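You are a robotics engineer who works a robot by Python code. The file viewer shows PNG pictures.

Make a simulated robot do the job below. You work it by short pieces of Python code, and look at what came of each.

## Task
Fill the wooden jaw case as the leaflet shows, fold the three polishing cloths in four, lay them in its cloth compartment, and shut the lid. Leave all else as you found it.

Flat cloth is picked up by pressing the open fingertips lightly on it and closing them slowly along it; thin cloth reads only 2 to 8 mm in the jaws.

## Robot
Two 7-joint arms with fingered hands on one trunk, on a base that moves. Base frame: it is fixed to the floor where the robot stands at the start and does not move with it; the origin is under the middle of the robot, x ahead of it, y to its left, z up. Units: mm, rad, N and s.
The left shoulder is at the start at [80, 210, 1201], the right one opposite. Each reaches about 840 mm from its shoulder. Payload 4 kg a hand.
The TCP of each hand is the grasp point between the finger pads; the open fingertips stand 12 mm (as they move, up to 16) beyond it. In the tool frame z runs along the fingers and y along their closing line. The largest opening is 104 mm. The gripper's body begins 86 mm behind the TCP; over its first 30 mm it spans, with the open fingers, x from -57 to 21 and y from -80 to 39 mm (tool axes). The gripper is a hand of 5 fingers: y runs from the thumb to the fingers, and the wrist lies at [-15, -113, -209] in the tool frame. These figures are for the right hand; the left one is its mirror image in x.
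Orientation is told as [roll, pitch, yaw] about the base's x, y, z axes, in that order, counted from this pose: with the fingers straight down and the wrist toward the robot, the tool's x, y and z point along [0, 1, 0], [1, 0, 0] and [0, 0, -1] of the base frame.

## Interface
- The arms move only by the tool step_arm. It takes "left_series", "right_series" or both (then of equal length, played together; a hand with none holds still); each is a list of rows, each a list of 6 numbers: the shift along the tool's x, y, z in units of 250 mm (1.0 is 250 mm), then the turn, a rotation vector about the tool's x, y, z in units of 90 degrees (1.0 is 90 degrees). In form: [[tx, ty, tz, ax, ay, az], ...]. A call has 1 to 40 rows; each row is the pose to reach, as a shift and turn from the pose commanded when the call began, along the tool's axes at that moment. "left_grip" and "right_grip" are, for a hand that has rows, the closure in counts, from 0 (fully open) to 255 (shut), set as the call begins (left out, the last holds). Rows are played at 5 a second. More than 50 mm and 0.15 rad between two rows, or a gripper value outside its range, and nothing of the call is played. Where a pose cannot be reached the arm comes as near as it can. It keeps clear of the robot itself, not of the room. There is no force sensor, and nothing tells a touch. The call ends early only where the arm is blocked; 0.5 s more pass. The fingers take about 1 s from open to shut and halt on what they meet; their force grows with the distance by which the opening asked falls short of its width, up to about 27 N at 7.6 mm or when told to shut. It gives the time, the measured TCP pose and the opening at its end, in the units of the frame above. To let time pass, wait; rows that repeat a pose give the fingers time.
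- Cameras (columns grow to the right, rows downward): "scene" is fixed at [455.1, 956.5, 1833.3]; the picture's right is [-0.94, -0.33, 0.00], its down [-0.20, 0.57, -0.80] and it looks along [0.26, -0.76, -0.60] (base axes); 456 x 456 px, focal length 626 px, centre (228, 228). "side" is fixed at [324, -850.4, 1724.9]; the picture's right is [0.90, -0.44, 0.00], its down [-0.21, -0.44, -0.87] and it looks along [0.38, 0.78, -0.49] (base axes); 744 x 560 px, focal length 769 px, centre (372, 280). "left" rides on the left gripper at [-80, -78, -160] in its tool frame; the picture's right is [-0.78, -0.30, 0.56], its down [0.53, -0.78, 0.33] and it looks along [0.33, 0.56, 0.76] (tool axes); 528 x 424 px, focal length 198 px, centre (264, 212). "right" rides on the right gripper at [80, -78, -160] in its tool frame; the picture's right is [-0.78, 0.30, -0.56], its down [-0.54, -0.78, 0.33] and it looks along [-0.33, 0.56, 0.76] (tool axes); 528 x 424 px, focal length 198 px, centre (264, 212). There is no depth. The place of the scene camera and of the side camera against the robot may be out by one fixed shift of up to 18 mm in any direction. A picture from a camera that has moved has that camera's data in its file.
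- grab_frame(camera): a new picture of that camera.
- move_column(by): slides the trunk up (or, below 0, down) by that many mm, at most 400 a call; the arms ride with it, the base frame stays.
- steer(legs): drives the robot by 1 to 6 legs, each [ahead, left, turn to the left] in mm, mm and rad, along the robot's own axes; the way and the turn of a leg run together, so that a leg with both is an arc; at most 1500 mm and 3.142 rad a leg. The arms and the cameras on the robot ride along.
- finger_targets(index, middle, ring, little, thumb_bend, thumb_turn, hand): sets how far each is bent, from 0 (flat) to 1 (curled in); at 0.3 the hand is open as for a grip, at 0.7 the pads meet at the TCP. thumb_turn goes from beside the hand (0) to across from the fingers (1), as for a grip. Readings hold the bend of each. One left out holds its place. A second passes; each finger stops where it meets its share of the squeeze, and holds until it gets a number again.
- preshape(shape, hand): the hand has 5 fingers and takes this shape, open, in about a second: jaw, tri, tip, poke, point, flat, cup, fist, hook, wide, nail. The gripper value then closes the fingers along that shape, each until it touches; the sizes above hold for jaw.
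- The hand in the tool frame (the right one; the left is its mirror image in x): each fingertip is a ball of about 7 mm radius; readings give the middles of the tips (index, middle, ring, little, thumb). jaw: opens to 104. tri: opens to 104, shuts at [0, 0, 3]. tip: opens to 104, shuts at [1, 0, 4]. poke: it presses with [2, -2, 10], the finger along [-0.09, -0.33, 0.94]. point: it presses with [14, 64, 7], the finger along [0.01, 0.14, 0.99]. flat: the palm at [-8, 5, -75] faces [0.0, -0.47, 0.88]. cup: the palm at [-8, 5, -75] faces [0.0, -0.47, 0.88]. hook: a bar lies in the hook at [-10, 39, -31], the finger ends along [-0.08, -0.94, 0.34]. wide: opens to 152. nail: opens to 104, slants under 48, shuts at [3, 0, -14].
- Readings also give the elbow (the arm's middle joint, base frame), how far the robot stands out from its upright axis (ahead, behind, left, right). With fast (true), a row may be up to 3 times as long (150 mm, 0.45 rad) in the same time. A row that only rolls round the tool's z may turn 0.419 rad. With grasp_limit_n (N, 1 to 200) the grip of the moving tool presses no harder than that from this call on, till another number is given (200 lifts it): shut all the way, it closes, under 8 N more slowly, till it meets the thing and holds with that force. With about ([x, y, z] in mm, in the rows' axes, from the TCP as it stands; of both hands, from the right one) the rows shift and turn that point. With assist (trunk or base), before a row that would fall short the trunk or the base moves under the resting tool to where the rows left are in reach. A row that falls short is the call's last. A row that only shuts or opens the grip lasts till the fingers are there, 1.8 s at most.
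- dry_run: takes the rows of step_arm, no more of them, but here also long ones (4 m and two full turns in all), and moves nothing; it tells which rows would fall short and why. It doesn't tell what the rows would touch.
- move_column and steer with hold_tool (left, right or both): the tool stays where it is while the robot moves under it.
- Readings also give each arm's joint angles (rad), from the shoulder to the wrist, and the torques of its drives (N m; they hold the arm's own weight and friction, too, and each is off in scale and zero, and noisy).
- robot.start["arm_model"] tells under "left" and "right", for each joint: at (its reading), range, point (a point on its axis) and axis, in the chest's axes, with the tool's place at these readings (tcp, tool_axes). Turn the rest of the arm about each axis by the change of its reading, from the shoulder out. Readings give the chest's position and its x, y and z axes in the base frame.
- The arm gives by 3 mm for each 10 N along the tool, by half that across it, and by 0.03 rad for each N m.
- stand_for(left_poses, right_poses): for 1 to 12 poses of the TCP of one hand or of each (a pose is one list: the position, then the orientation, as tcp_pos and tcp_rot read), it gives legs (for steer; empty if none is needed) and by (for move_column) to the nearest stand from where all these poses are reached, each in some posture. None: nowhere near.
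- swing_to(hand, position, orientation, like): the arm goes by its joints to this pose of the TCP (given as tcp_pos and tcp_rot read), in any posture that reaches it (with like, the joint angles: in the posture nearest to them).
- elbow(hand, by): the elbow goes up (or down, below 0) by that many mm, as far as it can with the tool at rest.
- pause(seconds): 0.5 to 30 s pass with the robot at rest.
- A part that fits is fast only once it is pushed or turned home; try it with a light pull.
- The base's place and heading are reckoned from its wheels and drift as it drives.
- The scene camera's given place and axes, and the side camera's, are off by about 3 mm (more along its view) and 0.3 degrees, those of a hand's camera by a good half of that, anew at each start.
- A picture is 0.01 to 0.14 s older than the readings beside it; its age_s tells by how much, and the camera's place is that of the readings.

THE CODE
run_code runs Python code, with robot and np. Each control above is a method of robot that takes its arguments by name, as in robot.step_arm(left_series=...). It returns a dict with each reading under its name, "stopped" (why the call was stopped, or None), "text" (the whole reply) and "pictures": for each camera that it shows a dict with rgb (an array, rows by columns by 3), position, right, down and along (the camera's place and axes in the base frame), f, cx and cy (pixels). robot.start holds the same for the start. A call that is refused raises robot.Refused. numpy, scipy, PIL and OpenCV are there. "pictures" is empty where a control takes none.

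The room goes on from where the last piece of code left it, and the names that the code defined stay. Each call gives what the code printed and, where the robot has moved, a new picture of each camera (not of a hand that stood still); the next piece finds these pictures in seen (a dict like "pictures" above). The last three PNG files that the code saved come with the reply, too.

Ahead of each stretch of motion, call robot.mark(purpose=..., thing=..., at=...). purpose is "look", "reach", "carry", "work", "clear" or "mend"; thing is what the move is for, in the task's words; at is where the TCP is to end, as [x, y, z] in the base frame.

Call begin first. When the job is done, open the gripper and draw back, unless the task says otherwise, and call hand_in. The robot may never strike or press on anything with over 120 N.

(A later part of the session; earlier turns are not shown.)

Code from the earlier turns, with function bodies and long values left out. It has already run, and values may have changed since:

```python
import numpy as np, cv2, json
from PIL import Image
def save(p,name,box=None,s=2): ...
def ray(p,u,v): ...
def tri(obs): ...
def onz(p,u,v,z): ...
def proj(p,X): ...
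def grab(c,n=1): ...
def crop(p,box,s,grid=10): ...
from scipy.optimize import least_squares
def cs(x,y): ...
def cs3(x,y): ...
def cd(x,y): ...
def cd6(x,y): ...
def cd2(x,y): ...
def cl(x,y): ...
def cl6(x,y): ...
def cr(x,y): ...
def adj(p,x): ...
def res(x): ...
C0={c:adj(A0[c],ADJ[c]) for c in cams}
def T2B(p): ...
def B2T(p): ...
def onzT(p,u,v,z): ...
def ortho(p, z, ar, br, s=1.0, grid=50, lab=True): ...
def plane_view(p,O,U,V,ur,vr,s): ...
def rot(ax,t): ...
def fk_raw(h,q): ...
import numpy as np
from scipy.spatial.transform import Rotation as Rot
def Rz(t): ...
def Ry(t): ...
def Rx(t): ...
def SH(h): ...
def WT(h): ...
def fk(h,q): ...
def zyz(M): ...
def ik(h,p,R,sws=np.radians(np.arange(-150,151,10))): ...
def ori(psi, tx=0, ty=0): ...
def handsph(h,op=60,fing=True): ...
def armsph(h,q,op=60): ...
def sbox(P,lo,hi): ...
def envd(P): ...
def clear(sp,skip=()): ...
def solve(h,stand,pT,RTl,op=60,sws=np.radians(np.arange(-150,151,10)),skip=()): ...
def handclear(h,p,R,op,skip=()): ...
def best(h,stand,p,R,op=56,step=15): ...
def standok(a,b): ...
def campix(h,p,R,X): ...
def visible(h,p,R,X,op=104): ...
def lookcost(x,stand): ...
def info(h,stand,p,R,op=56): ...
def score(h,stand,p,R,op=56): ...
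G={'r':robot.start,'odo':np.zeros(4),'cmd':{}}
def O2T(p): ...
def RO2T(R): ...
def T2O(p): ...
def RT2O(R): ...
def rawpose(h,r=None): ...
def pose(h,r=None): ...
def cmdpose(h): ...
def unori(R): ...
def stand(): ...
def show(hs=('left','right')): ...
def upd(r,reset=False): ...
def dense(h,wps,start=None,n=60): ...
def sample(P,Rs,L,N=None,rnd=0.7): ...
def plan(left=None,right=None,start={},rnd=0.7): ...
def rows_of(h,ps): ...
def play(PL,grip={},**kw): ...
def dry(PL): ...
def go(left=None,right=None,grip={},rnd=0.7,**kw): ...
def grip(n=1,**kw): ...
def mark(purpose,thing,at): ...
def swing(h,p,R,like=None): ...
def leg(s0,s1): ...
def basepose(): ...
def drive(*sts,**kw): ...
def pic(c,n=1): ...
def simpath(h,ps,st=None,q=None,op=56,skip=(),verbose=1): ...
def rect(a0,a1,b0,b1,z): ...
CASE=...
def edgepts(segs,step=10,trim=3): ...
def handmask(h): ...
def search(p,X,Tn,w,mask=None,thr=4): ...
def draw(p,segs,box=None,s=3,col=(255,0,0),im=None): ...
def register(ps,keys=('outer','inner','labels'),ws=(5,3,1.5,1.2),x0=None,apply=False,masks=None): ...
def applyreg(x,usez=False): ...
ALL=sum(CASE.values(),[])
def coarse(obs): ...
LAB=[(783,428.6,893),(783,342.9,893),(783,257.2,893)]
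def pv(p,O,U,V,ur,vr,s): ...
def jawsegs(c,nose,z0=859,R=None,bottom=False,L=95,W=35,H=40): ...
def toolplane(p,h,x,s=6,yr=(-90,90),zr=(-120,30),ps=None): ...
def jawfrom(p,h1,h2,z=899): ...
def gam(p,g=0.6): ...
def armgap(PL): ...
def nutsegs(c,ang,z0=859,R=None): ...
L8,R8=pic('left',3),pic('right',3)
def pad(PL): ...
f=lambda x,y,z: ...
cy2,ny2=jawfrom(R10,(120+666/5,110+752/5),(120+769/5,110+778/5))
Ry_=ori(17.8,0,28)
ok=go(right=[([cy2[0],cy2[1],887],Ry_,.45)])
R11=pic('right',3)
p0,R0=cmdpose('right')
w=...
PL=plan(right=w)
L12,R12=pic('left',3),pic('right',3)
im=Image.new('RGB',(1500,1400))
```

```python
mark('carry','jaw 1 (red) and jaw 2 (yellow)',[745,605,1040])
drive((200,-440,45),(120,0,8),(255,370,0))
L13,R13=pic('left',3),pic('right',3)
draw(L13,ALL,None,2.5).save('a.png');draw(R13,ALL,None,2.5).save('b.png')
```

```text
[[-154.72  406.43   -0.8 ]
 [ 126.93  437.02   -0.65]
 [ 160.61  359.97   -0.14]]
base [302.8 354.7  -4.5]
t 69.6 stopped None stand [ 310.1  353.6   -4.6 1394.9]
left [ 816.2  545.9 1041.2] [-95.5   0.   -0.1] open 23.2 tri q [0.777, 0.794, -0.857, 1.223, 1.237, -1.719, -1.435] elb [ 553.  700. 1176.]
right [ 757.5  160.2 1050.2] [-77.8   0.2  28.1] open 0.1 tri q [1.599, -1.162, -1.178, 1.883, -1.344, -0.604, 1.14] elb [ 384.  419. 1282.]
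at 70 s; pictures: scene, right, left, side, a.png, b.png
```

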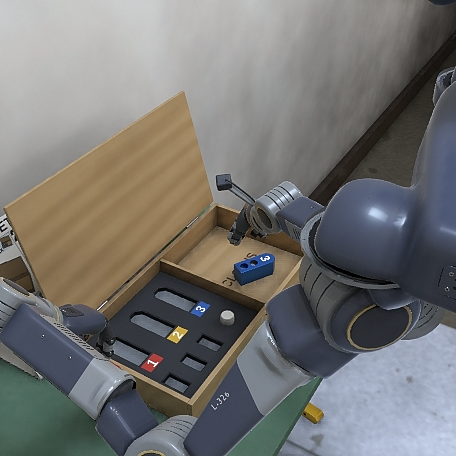

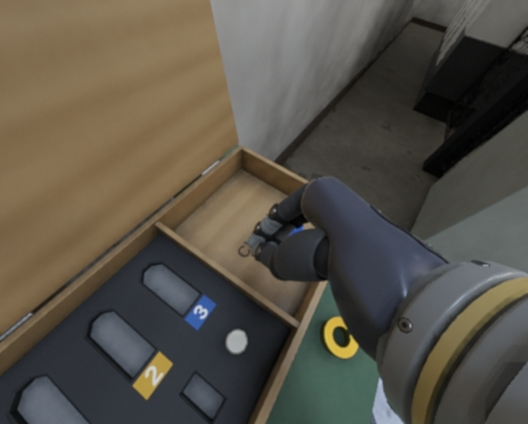

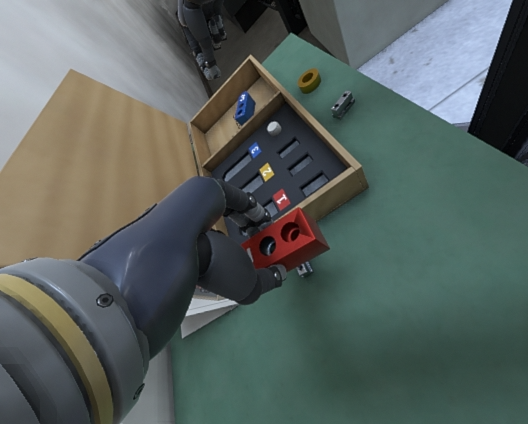

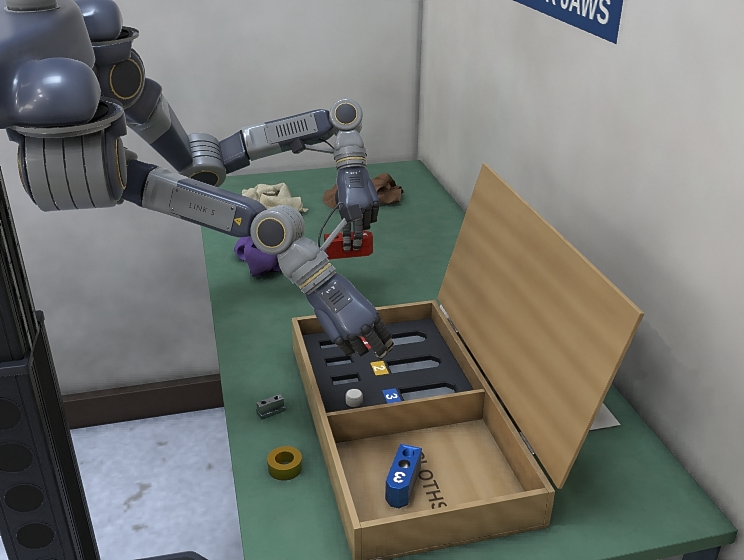

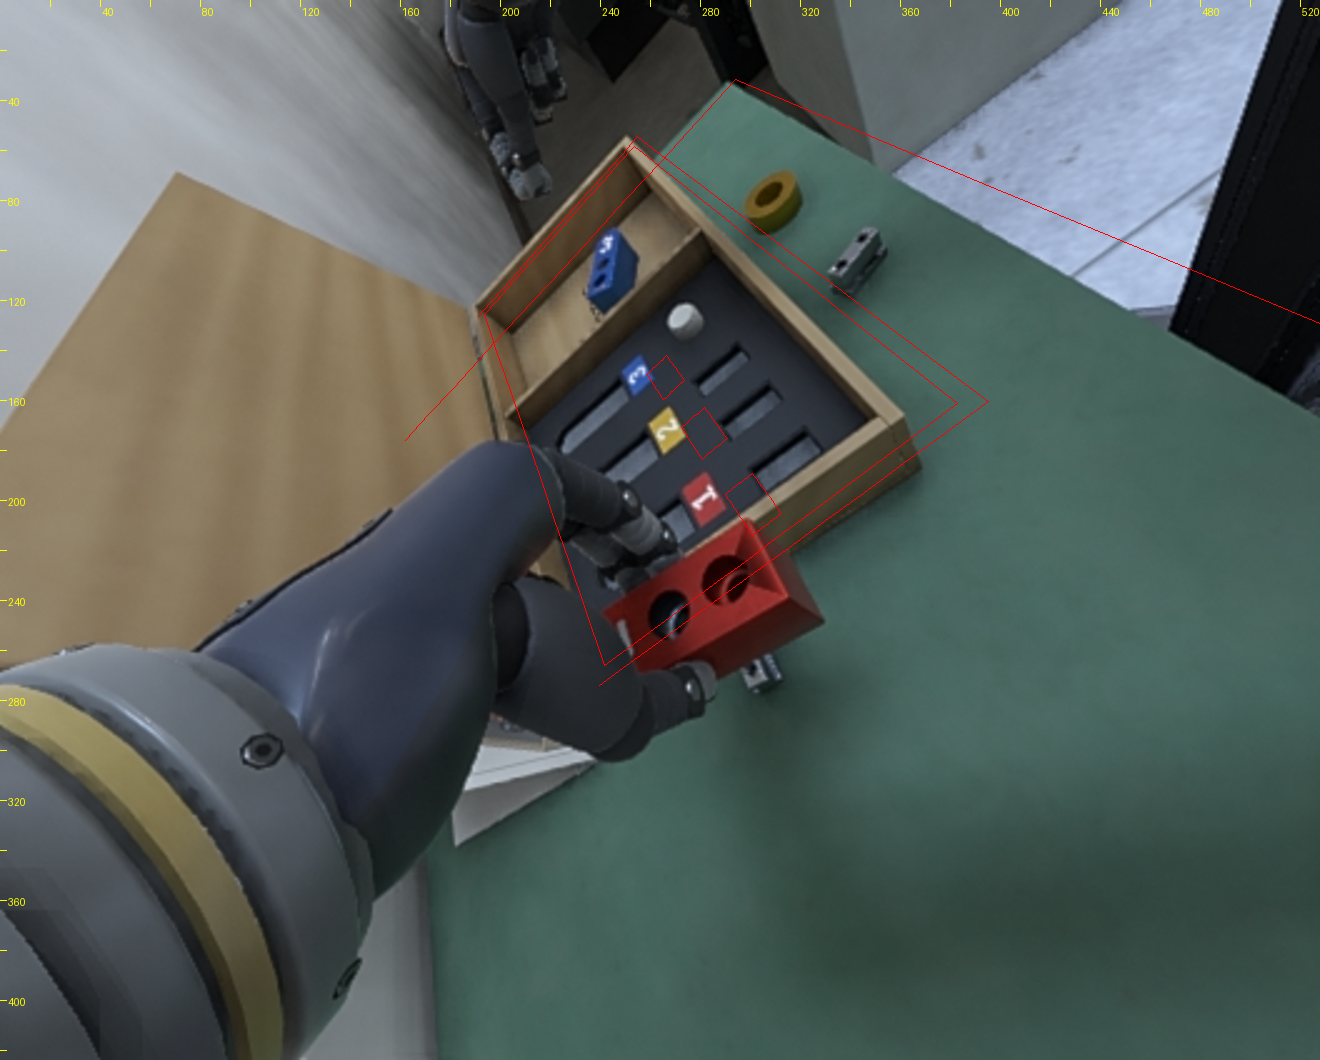

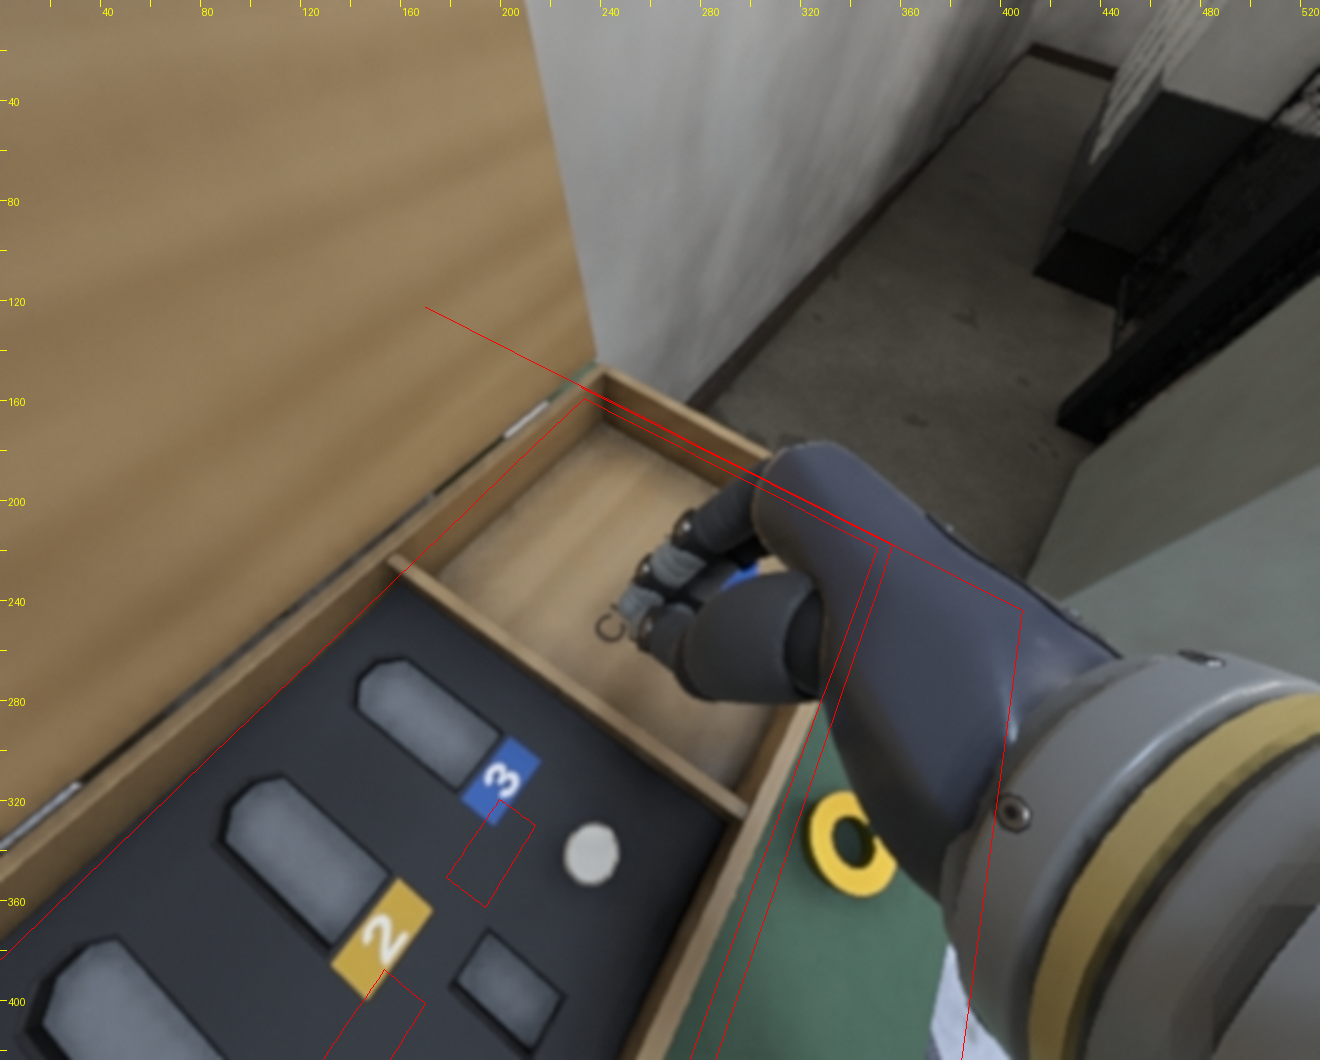

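```python
x0=coarse([(L13,704/2.5,498/2.5,LAB[0]),(L13,667/2.5,430/2.5,LAB[1]),(L13,637/2.5,376/2.5,LAB[2]),(R13,383/2.5,938/2.5,LAB[1]),(R13,501/2.5,780/2.5,LAB[2]),(L13,627/2.5,137/2.5,(646.2,-49.5,928.7)),(L13,905/2.5,415/2.5,(646.2,493,928.7))])
mL=handmask('left');mL[200:290,235:335]=True
register([L13],x0=x0,ws=(2,1.2),masks=[mL]);register([R13],x0=x0,ws=(2,1.2),masks=[handmask('right')])
x=register([L13,R13],x0=x0,ws=(2,1.2),masks=[mL,handmask('right')],apply=True)
show();print(basepose(),G['r']['left_fingertips'])
L13,R13,S13,D13=pic('left',3),pic('right',3),pic('scene',4),pic('side',4)
print('yellow on floor',onzT(S13,313,413,20))
crop(S13,(280,385,350,445),12).save('a.png')
def fitjaw(p,c,Rj,mask,ws=(3,1.5,1.2),edges=None,free=(0,1,2,3,4,5),prior=(3,3,3,.05,.05,.05)):
    # c: centre (T), Rj: orientation; fits visible edges
    segs=jawsegs((0,0),0,-20,bottom=True,W=34.5);nrm=None
    def vis(c,Rj):
        cam=Rj.T@(B2T(p['position'])-c);pl=np.array([s[0][:2] for s in segs[:6]]);out=[]
        fv=[]
        for i in range(6):
            e=pl[(i+1)%6]-pl[i];n=np.array([e[1],-e[0]]);n/=np.linalg.norm(n);fv.append((cam[:2]-pl[i])@n>8)
        for i in range(6):
            out.append(segs[i])
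            if fv[i]:out.append(segs[6+i])
            if fv[i]!=fv[i-1]:out.append(segs[12+i])
        return out
    X,Tn=edgepts(vis(c,Rj),2.5,2);x=np.zeros(6)
    f=lambda x,X:X@(Rot.from_rotvec(x[3:]).as_matrix()@Rj).T+c+x[:3]
    for w in ws:
        uv,n,ok=search(p,f(x,X),Tn@Rj.T,w,mask,thr=3)
        so=least_squares(lambda x:np.r_[((proj(p,T2B(f(x,X[ok])))-uv[ok])*n[ok]).sum(1),x/np.array(prior)*.5],x,loss='cauchy',f_scale=w/4);x=so.x
    c2=c+x[:3];R2=Rot.from_rotvec(x[3:]).as_matrix()@Rj
    print('jaw',c2.round(1),'ypr',Rot.from_matrix(R2).as_euler('ZYX',degrees=True).round(1),'n',ok.sum(),'med',np.median(np.abs(so.fun)).round(2))
    return c2,R2,[(c2+R2@a,c2+R2@b) for a,b in vis(c2,R2)]
def polymask(*pls):
    m=np.zeros((424,528),np.uint8)
    for pl in pls:cv2.fillPoly(m,[np.array(pl,np.int32)],1)
    return m>0
mJ=polymask([(0,170),(230,170),(236,238),(250,252),(258,266),(283,262),(289,272),(287,290),(200,424),(0,424)])
p,R=pose('left');cj,Rj,sg=fitjaw(L13,p+[0,0,-10],Rz(np.radians(unori(R)[0]+90)),mJ)
print('in hand',R.T@(cj-p))
draw(gam(L13),sg,(200,170,350,310),7).save('b.png')
```

```text
coarse [ 18.7 -30.6 -46.8] 1.8
case seen shifted by [ 19.07 -30.16   1.11 -46.62] n 238 med 0.08
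case seen shifted by [ 16.69 -30.46   2.07 -50.75] n 128 med 0.07
case seen shifted by [ 18.47 -31.57  -0.2  -48.18] n 365 med 0.2
odo [ 9.696 26.982  0.    -0.021]
t 69.6 stopped None stand [ 284.2  360.9   -1.8 1394.9]
left [ 780.5  577.5 1041.2] [-92.7   0.   -0.1] open 23.2 tri q [0.777, 0.794, -0.857, 1.223, 1.237, -1.719, -1.435] elb [ 510.  719. 1176.]
right [ 740.5  189.3 1050.2] [-75.    0.2  28.1] open 0.1 tri q [1.599, -1.162, -1.178, 1.883, -1.344, -0.604, 1.14] elb [ 354.  430. 1282.]
(np.float64(276.9527368189141), np.float64(361.7084256153563), np.float64(-1.749061049597108)) [[-9.7, 21.1, 5.5], [9.3, 21.1, 4.2], [25.1, -3.7, -66.5], [37.0, -5.4, -70.9], [0.2, -22.9, 2.5]]
yellow on floor [ 677.3 -254.    20. ]
jaw [ 780.5  579.  1030.6] ypr [-2.5 -0.5  0.8] n 106 med 0.08
in hand [-0.079 -1.522 10.629]
at 70 s; pictures: a.png, b.png
```

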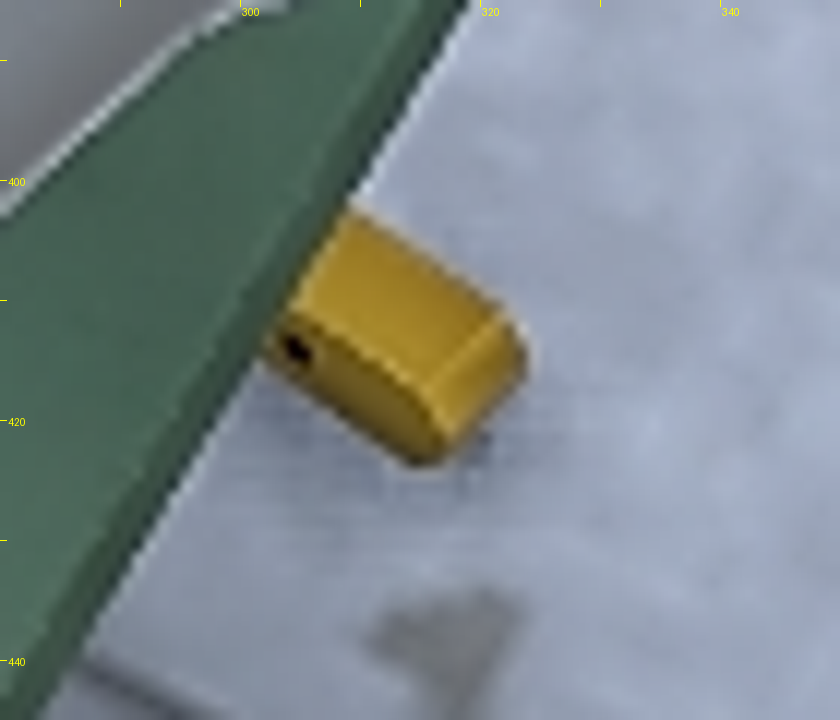

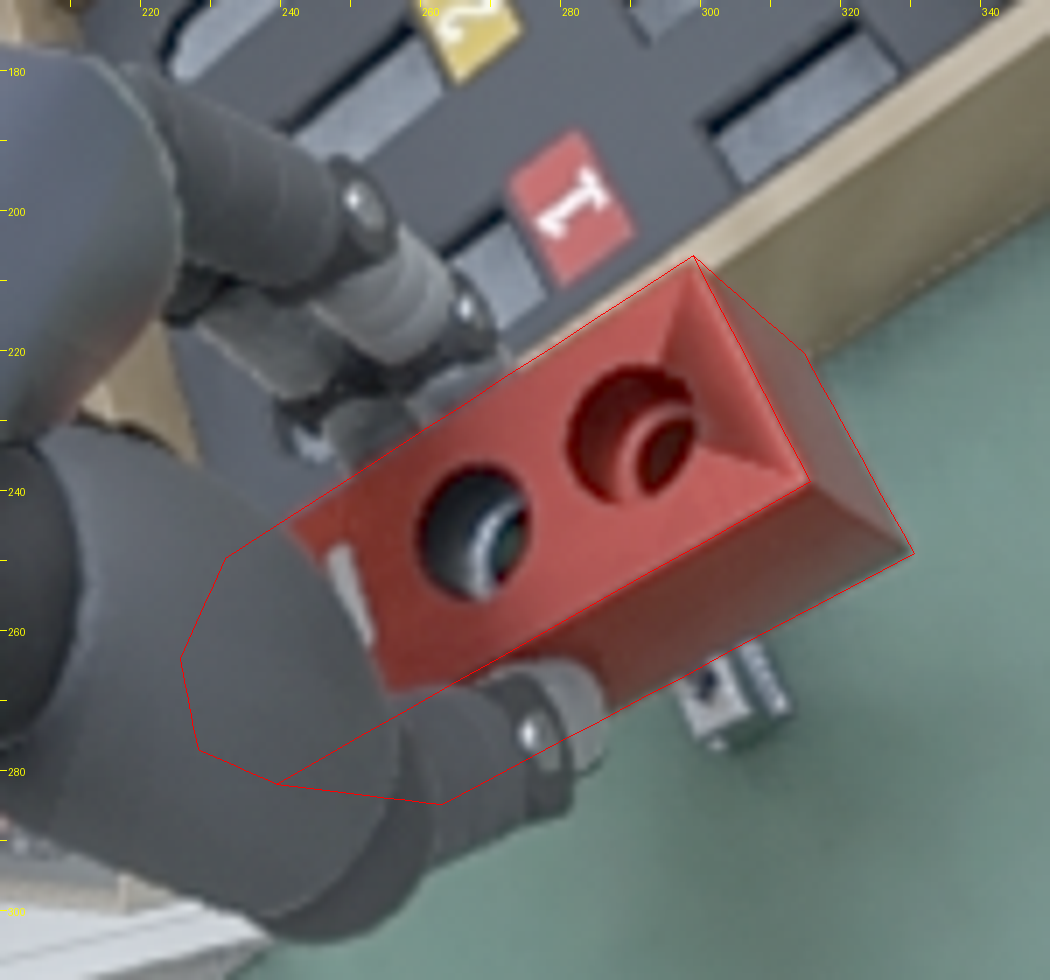

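```python
INH={'red':(R.T@(cj-p),R.T@Rj)}
a=ortho(gam(R13),893,(680,920),(220,400),5.5,10);a.save('a.png')
ortho(gam(C0['scene']),893,(680,920),(220,480),5.5,10).save('b.png')
```

```text
at 70 s; pictures: a.png, b.png
```

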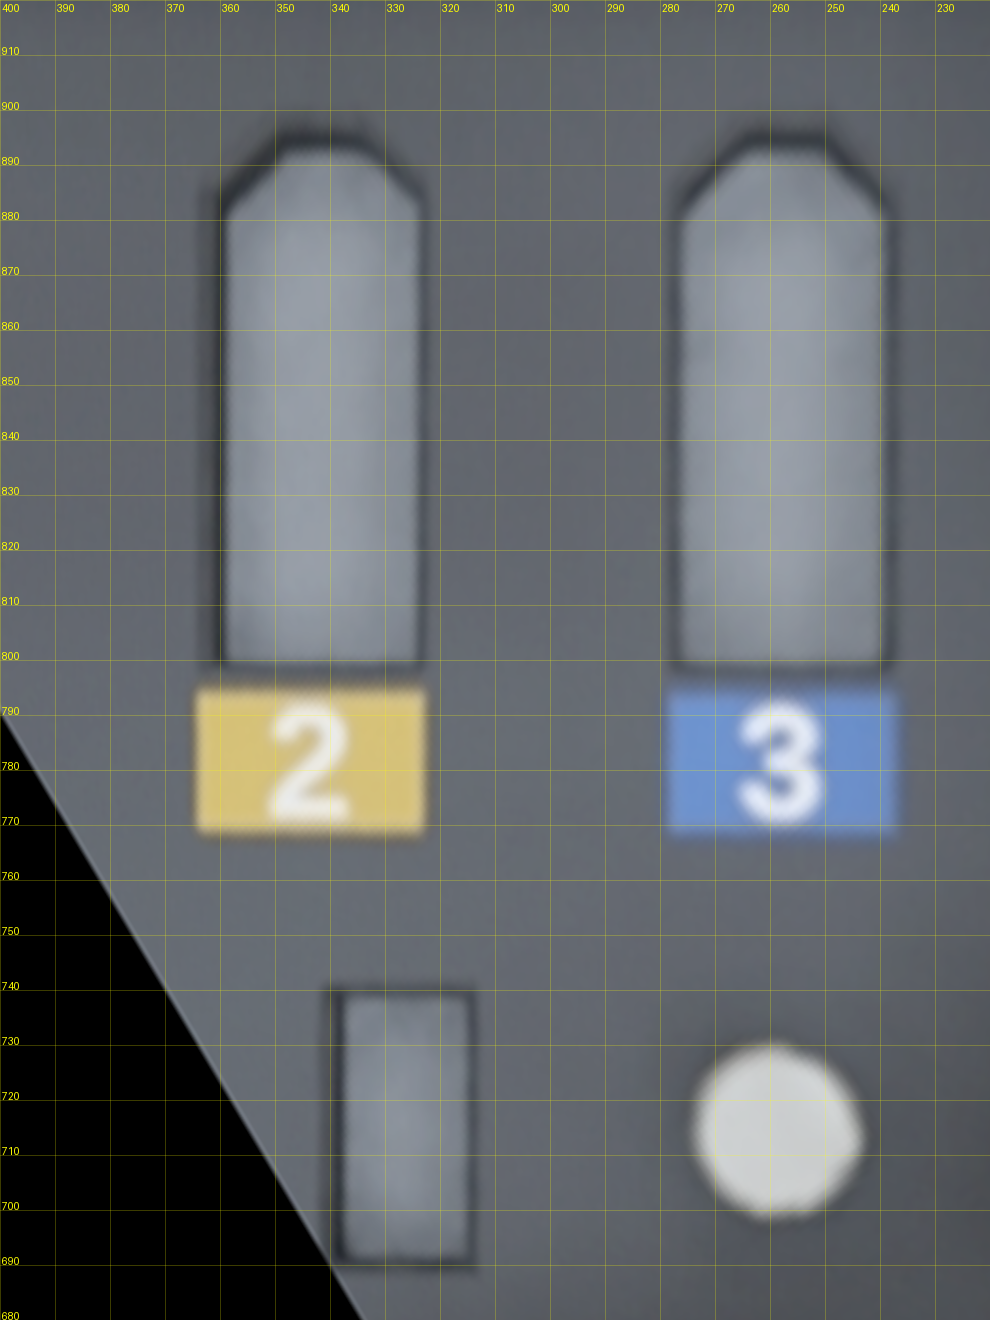

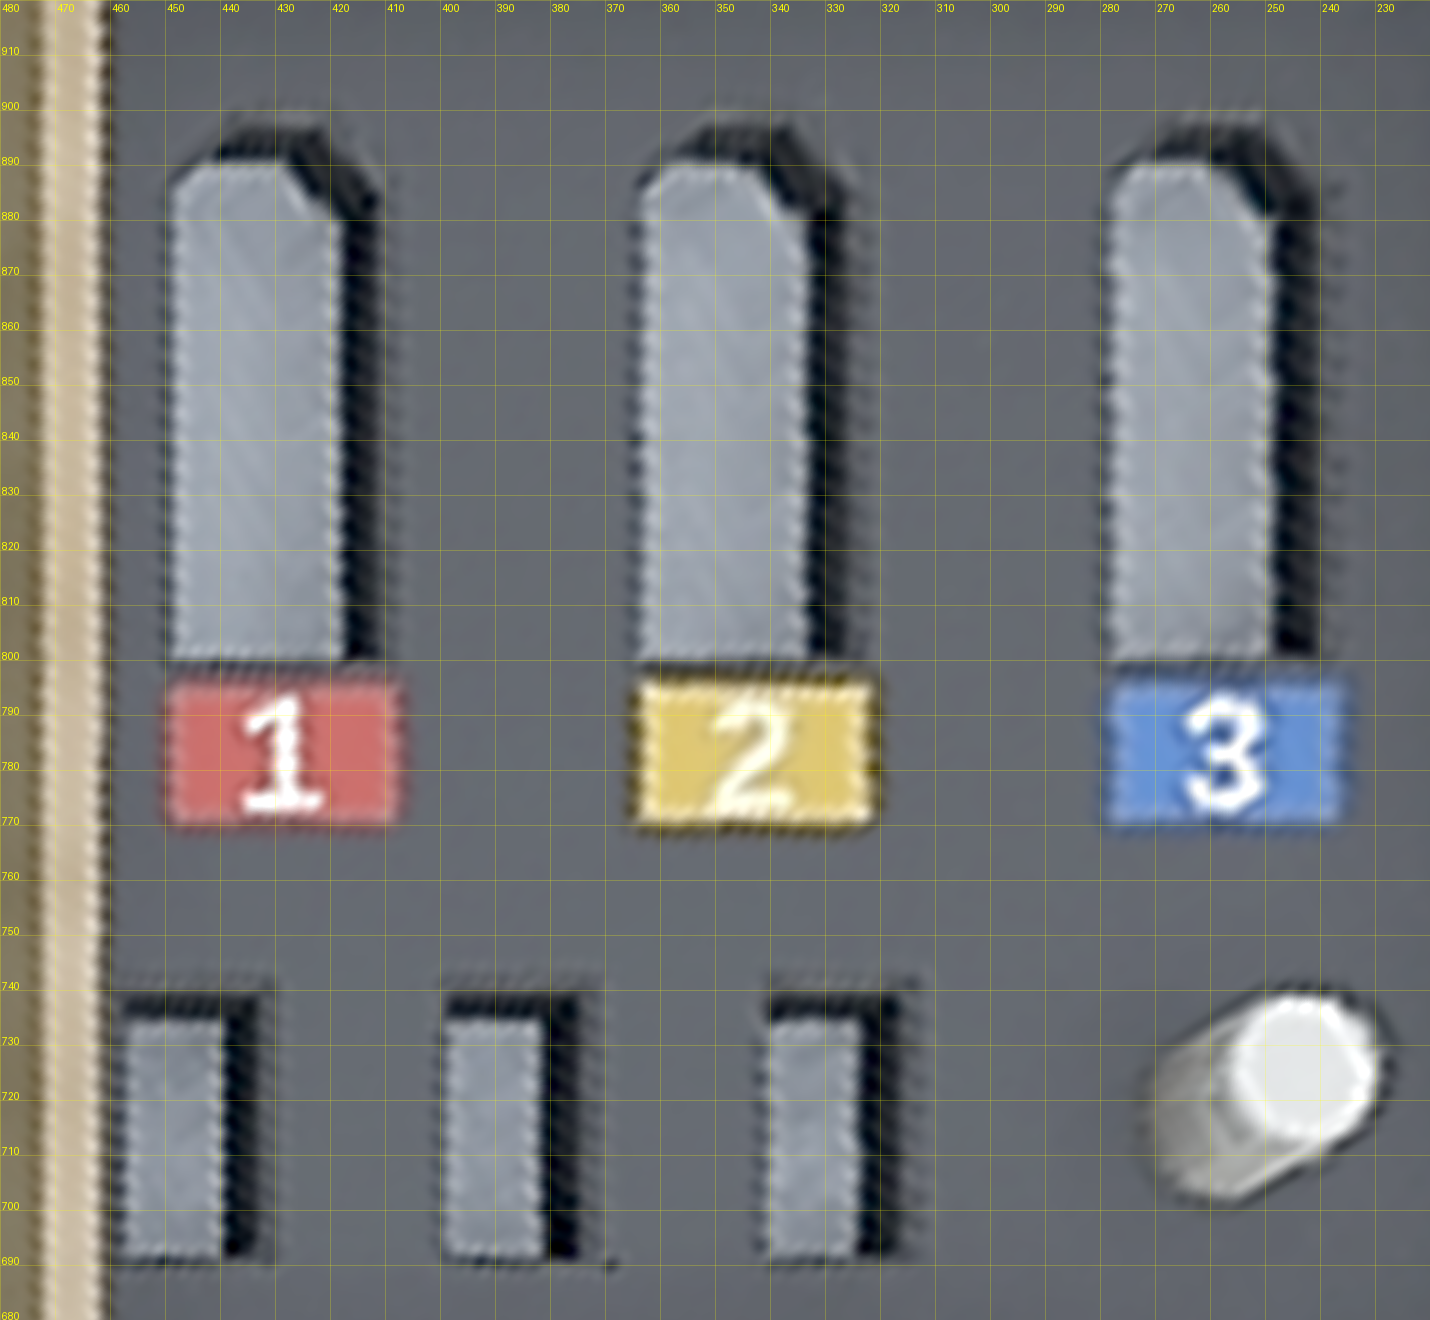

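```python
POCK={'red':[849.4,428.6],'yel':[849.4,342.9],'blue':[849.4,257.2]}
def tcpfor(name,c,Rj=np.eye(3)):
    t,Rr=INH[name];R=Rj@Rr.T;return np.array(c,float)-R@t,R
p,R=tcpfor('red',[*POCK['red'],920])
mark('carry','jaw 1 (red)',p-[0,0,19])
w=[(p+[-8,10,60],R,.8),(p,R,.5)]
PL=plan(left=w);simpath('left',PL['left'],op=30);print(armgap(PL))
play(PL);show(['left'])
L14,S14,D14=pic('left',3),pic('scene',3),pic('side',3)
def pocketsegs(b,a=849.4):
    pl=[(-50.7,-21),(37,-21),(50.7,-8.5),(50.7,8.5),(37,21),(-50.7,21)]
    return [((a+pl[i][0],b+pl[i][1],893),(a+pl[(i+1)%6][0],b+pl[(i+1)%6][1],893)) for i in range(6)]
NP=[443.4,385.1,326.8]
CASE['npock']=sum([rect(689.7,742.7,b-14.5,b+14.5,893) for b in NP],[])
x=register([L14],ws=(3,1.5,1.2),masks=[mL])
p,R=pose('left');t,Rr=INH['red'];cj,Rj,sg=fitjaw(L14,p+R@t,R@Rr,mJ)
draw(gam(L14),sg+ALL+CASE['npock']+pocketsegs(428.6)+pocketsegs(342.9),(200,100,400,310),6).save('b.png')
im=Image.new('RGB',(1500,800));im.paste(draw(S14,sg,(85,300,175,390),8),(0,0));im.paste(draw(D14,sg,(350,280,445,370),8),(740,0));im.save('a.png')
```

```text
left rows 9 clear (25.2, 'case', 6, 7) margin (0.32, 6, 0) end sw 36 [ 0.22  0.85 -0.76  0.62  1.24 -1.26 -1.52]
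[81, 79, 77, 74, 72, 70, 68, 67, 66]
left joints allow a turn about the tool's z of: [0.349, -3.142]
t 71.7 stopped None stand [ 285.7  364.    -1.8 1395.6]
left [848.4 427.5 930. ] [-90.3  -1.   -0.7] open 23.2 tri q [0.223, 0.853, -0.778, 0.628, 1.255, -1.258, -1.513] elb [ 577.  629. 1189.]
case seen shifted by [-0.83  1.92  0.43  1.34] n 238 med 0.22
jaw [849.  430.  917.7] ypr [ 0.1  0.3 -0.1] n 107 med 0.1
at 72 s; pictures: scene, left, side, b.png, a.png
```

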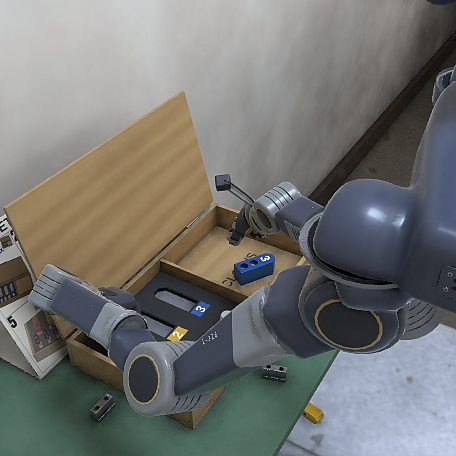

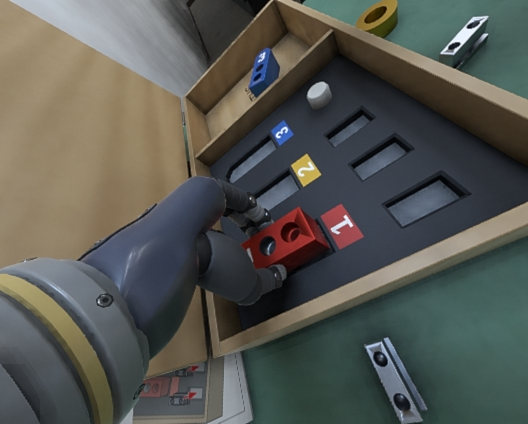

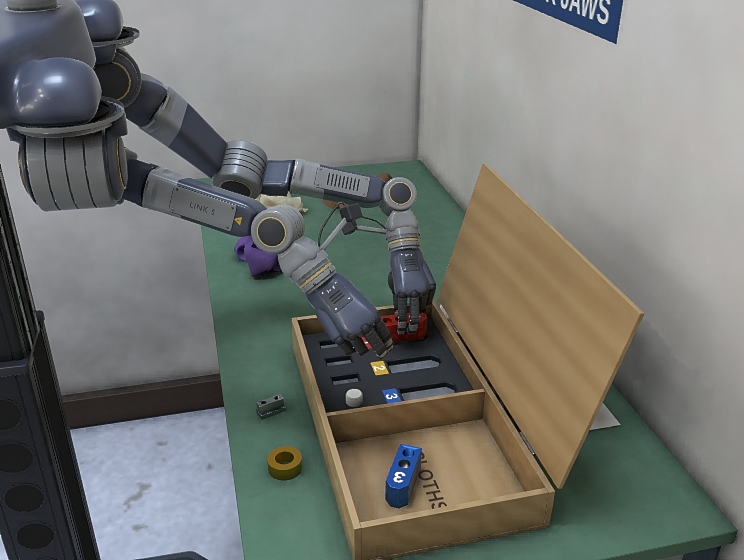

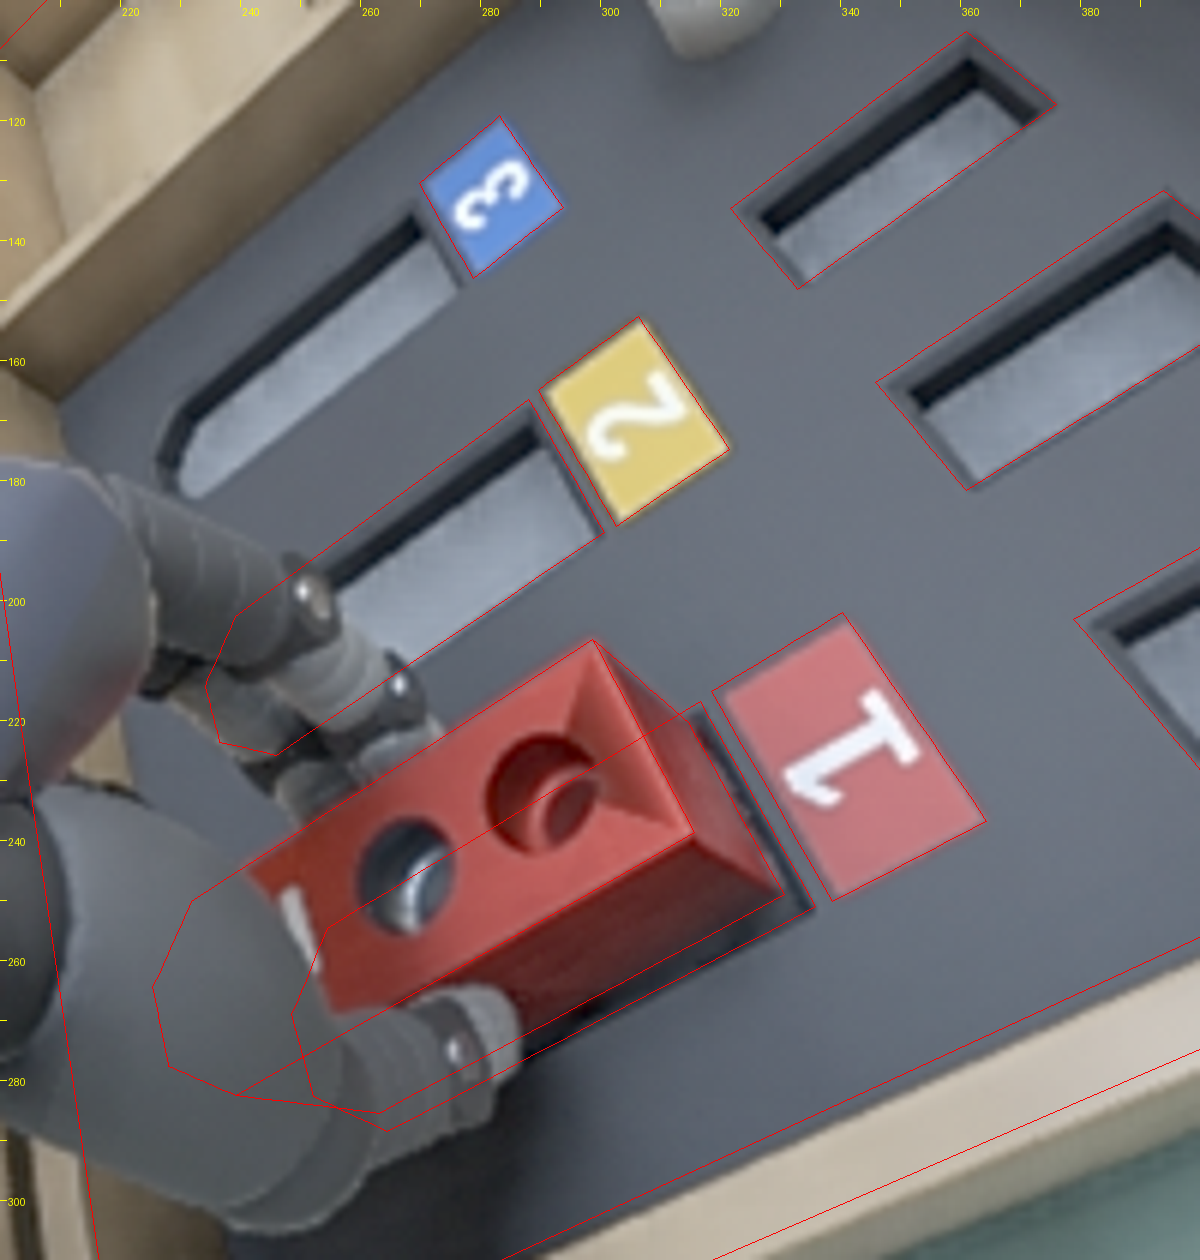

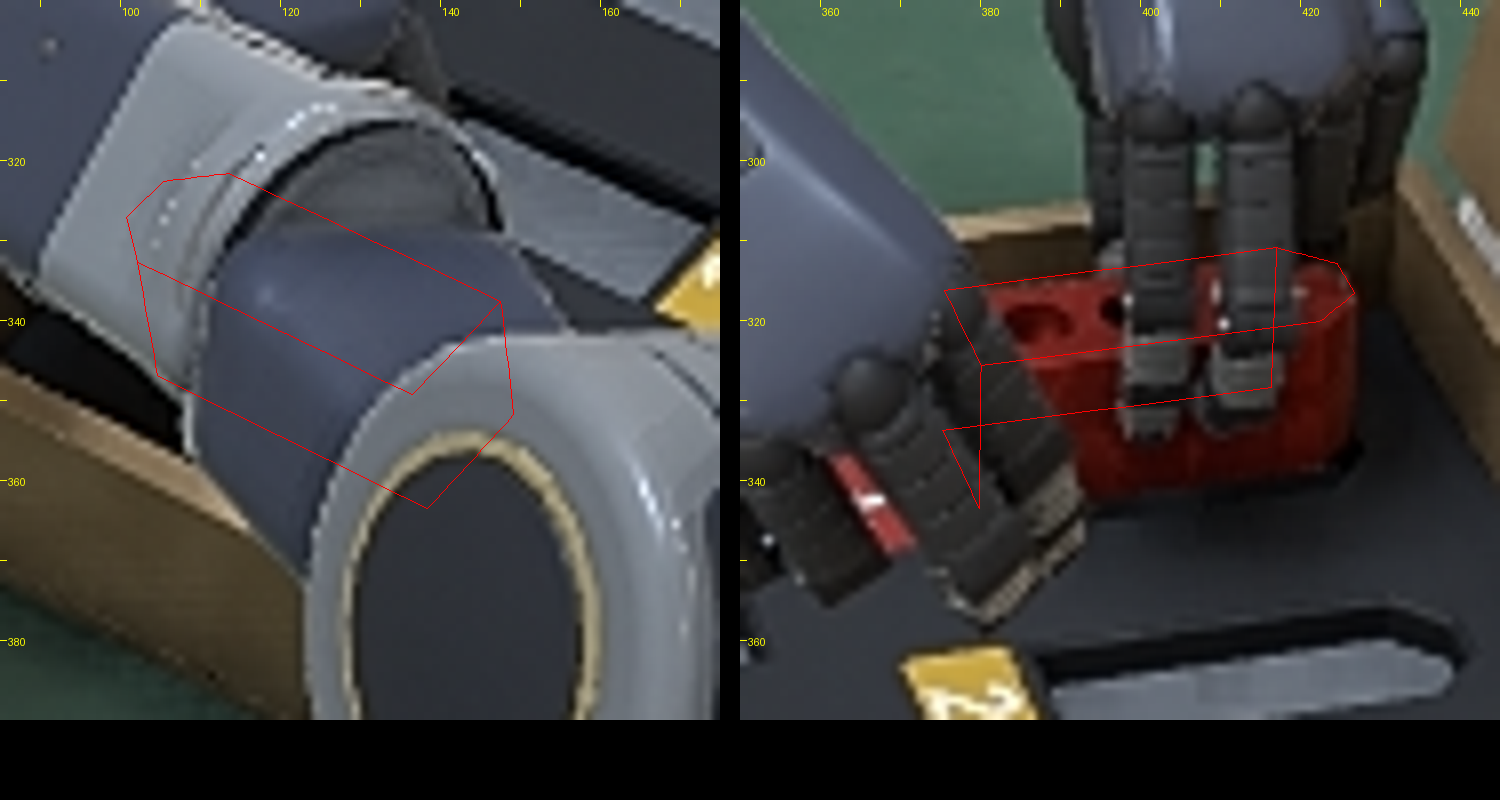

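```python
p,R=cmdpose('left')
go(left=[(p+[0,-0.2,-17.5],R,.15)])
L15,D15=pic('left',3),pic('side',3)
p,R=pose('left');t,Rr=INH['red'];cj,Rj,sg=fitjaw(L15,p+R@t,R@Rr,mJ)
seat=jawsegs(POCK['red'],0,881,W=34.5)
im=Image.new('RGB',(1500,800));im.paste(draw(gam(L15),seat+CASE['labels'],(225,175,355,305),6),(0,0));im.paste(draw(D15,seat,(350,280,445,370),8),(790,0));im.save('a.png')
```

```text
left joints allow a turn about the tool's z of: [0.175, -3.142]
t 72.6 stopped None stand [ 285.6  364.1   -1.8 1395.6]
left [849.6 428.2 913. ] [-90.2  -1.1  -0.7] open 23.2 tri q [0.194, 0.859, -0.763, 0.55, 1.269, -1.229, -1.569] elb [ 581.  619. 1186.]
jaw [849.5 428.1 902.9] ypr [-1.1  2.6 -1.1] n 109 med 0.07
at 73 s; pictures: scene, left, side, a.png
```

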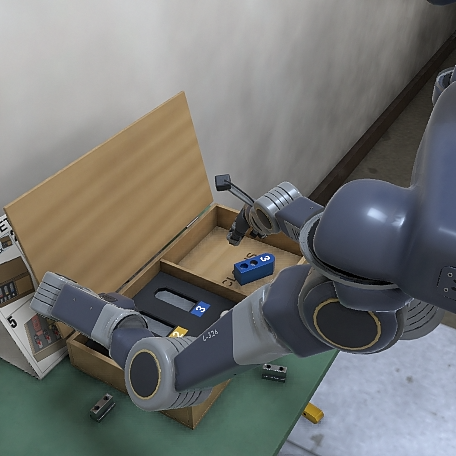

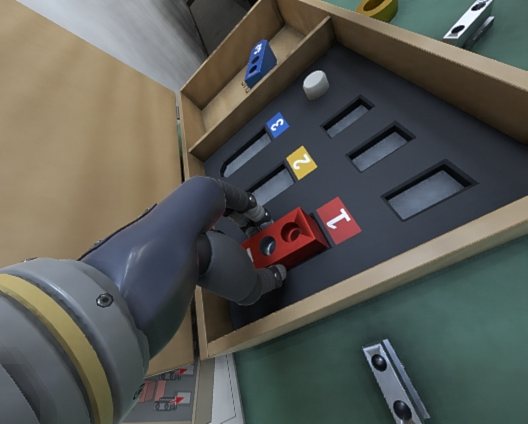

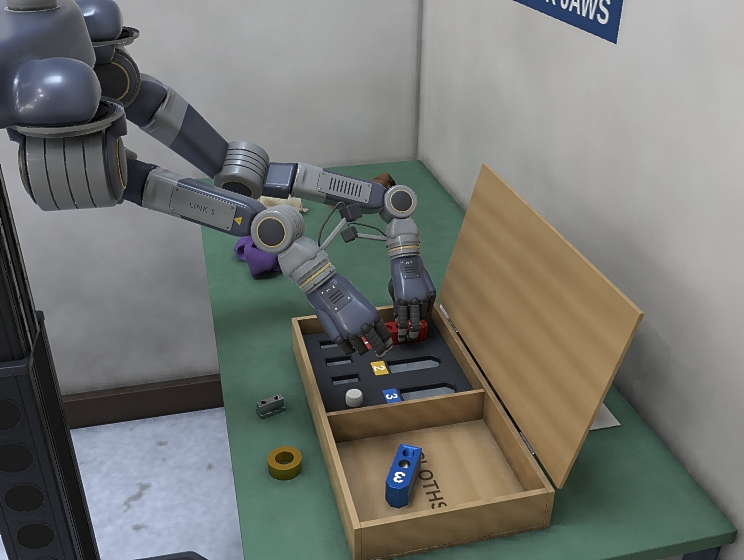

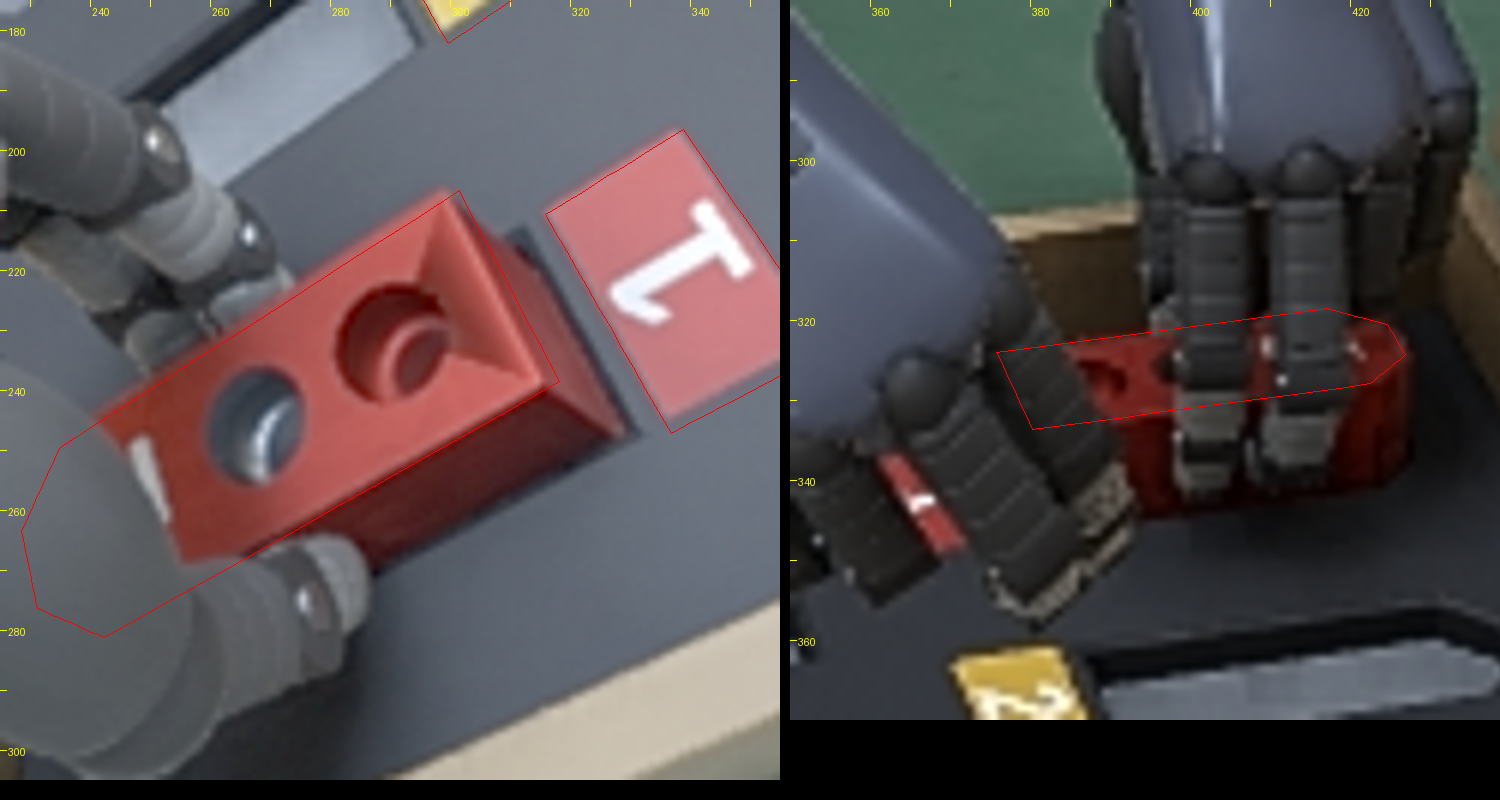

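```python
tq0=np.array(G['r']['left_joint torques'])
p,R=cmdpose('left')
go(left=[(p+[0,0,-2],R,.15)])
mark('clear','jaw 1 (red)',p+[0,0,80])
grip(left=135)
print(tq0,G['r']['left_joint torques'])
print('cabinet',[onzT(L13,u/2.5,v/2.5,0) for u,v in((875,170),(1100,20),(800,120))],[onzT(R13,u/2.5,v/2.5,0) for u,v in((1030,585),(1080,460),(1035,270),(1060,420))])
f=lambda x,y,z:onzT(S13,280+x/12,385+y/12,z)
print('yel',f(347,205,34.5),f(503,312,34.5),f(425,390,34.5),f(292,305,34.5),f(410,466,0),f(262,355,0),f(527,350,24),f(449,425,24),'hole',f(297,348,17))
ortho(L13,0,(-400,1300),(-2000,400),0.55,100).save('a.png')
```

```text
left joints allow a turn about the tool's z of: [0.175, -3.142]
t 73.0 stopped None stand [ 285.5  364.6   -1.8 1395.5]
left [849.9 428.3 912.7] [-90.2  -1.1  -0.6] open 23.2 tri q [0.192, 0.859, -0.761, 0.543, 1.271, -1.225, -1.574] elb [ 579.  621. 1191.]
left joints allow a turn about the tool's z of: [0.175, -3.142]
t 74.5 stopped None stand [ 285.9  364.9   -1.8 1395.4]
left [849.1 430.2 910. ] [-90.2  -1.1  -0.7] open 48.7 tri q [0.188, 0.86, -0.759, 0.531, 1.272, -1.223, -1.583] elb [ 583.  619. 1188.]
[-1.13 13.38  2.02  2.93  1.14  0.    0.06] [-0.5, 12.48, 1.93, 2.7, 0.83, -0.2, 0.14]
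cabinet [array([  10.4, -876.1,    0. ]), array([-558.1, -721.7,    0. ]), array([   -8.5, -1392.7,     0. ])] [array([  -17.8, -1042.8,     0. ]), array([ -105.1, -1769.8,     0. ]), array([  276.6, -3233.1,     0. ]), array([   -6.1, -1965.5,     0. ])]
yel [ 705.1 -277.6   34.5] [ 651.1 -266.8   34.5] [ 659.2 -231.2   34.5] [ 703.8 -237.9   34.5] [ 660.1 -230.     0. ] [ 712.6 -242.4    0. ] [ 642.3 -266.1   24. ] [ 650.9 -231.4   24. ] hole [ 700.7 -237.7   17. ]
at 75 s; pictures: scene, left, side, a.png
```

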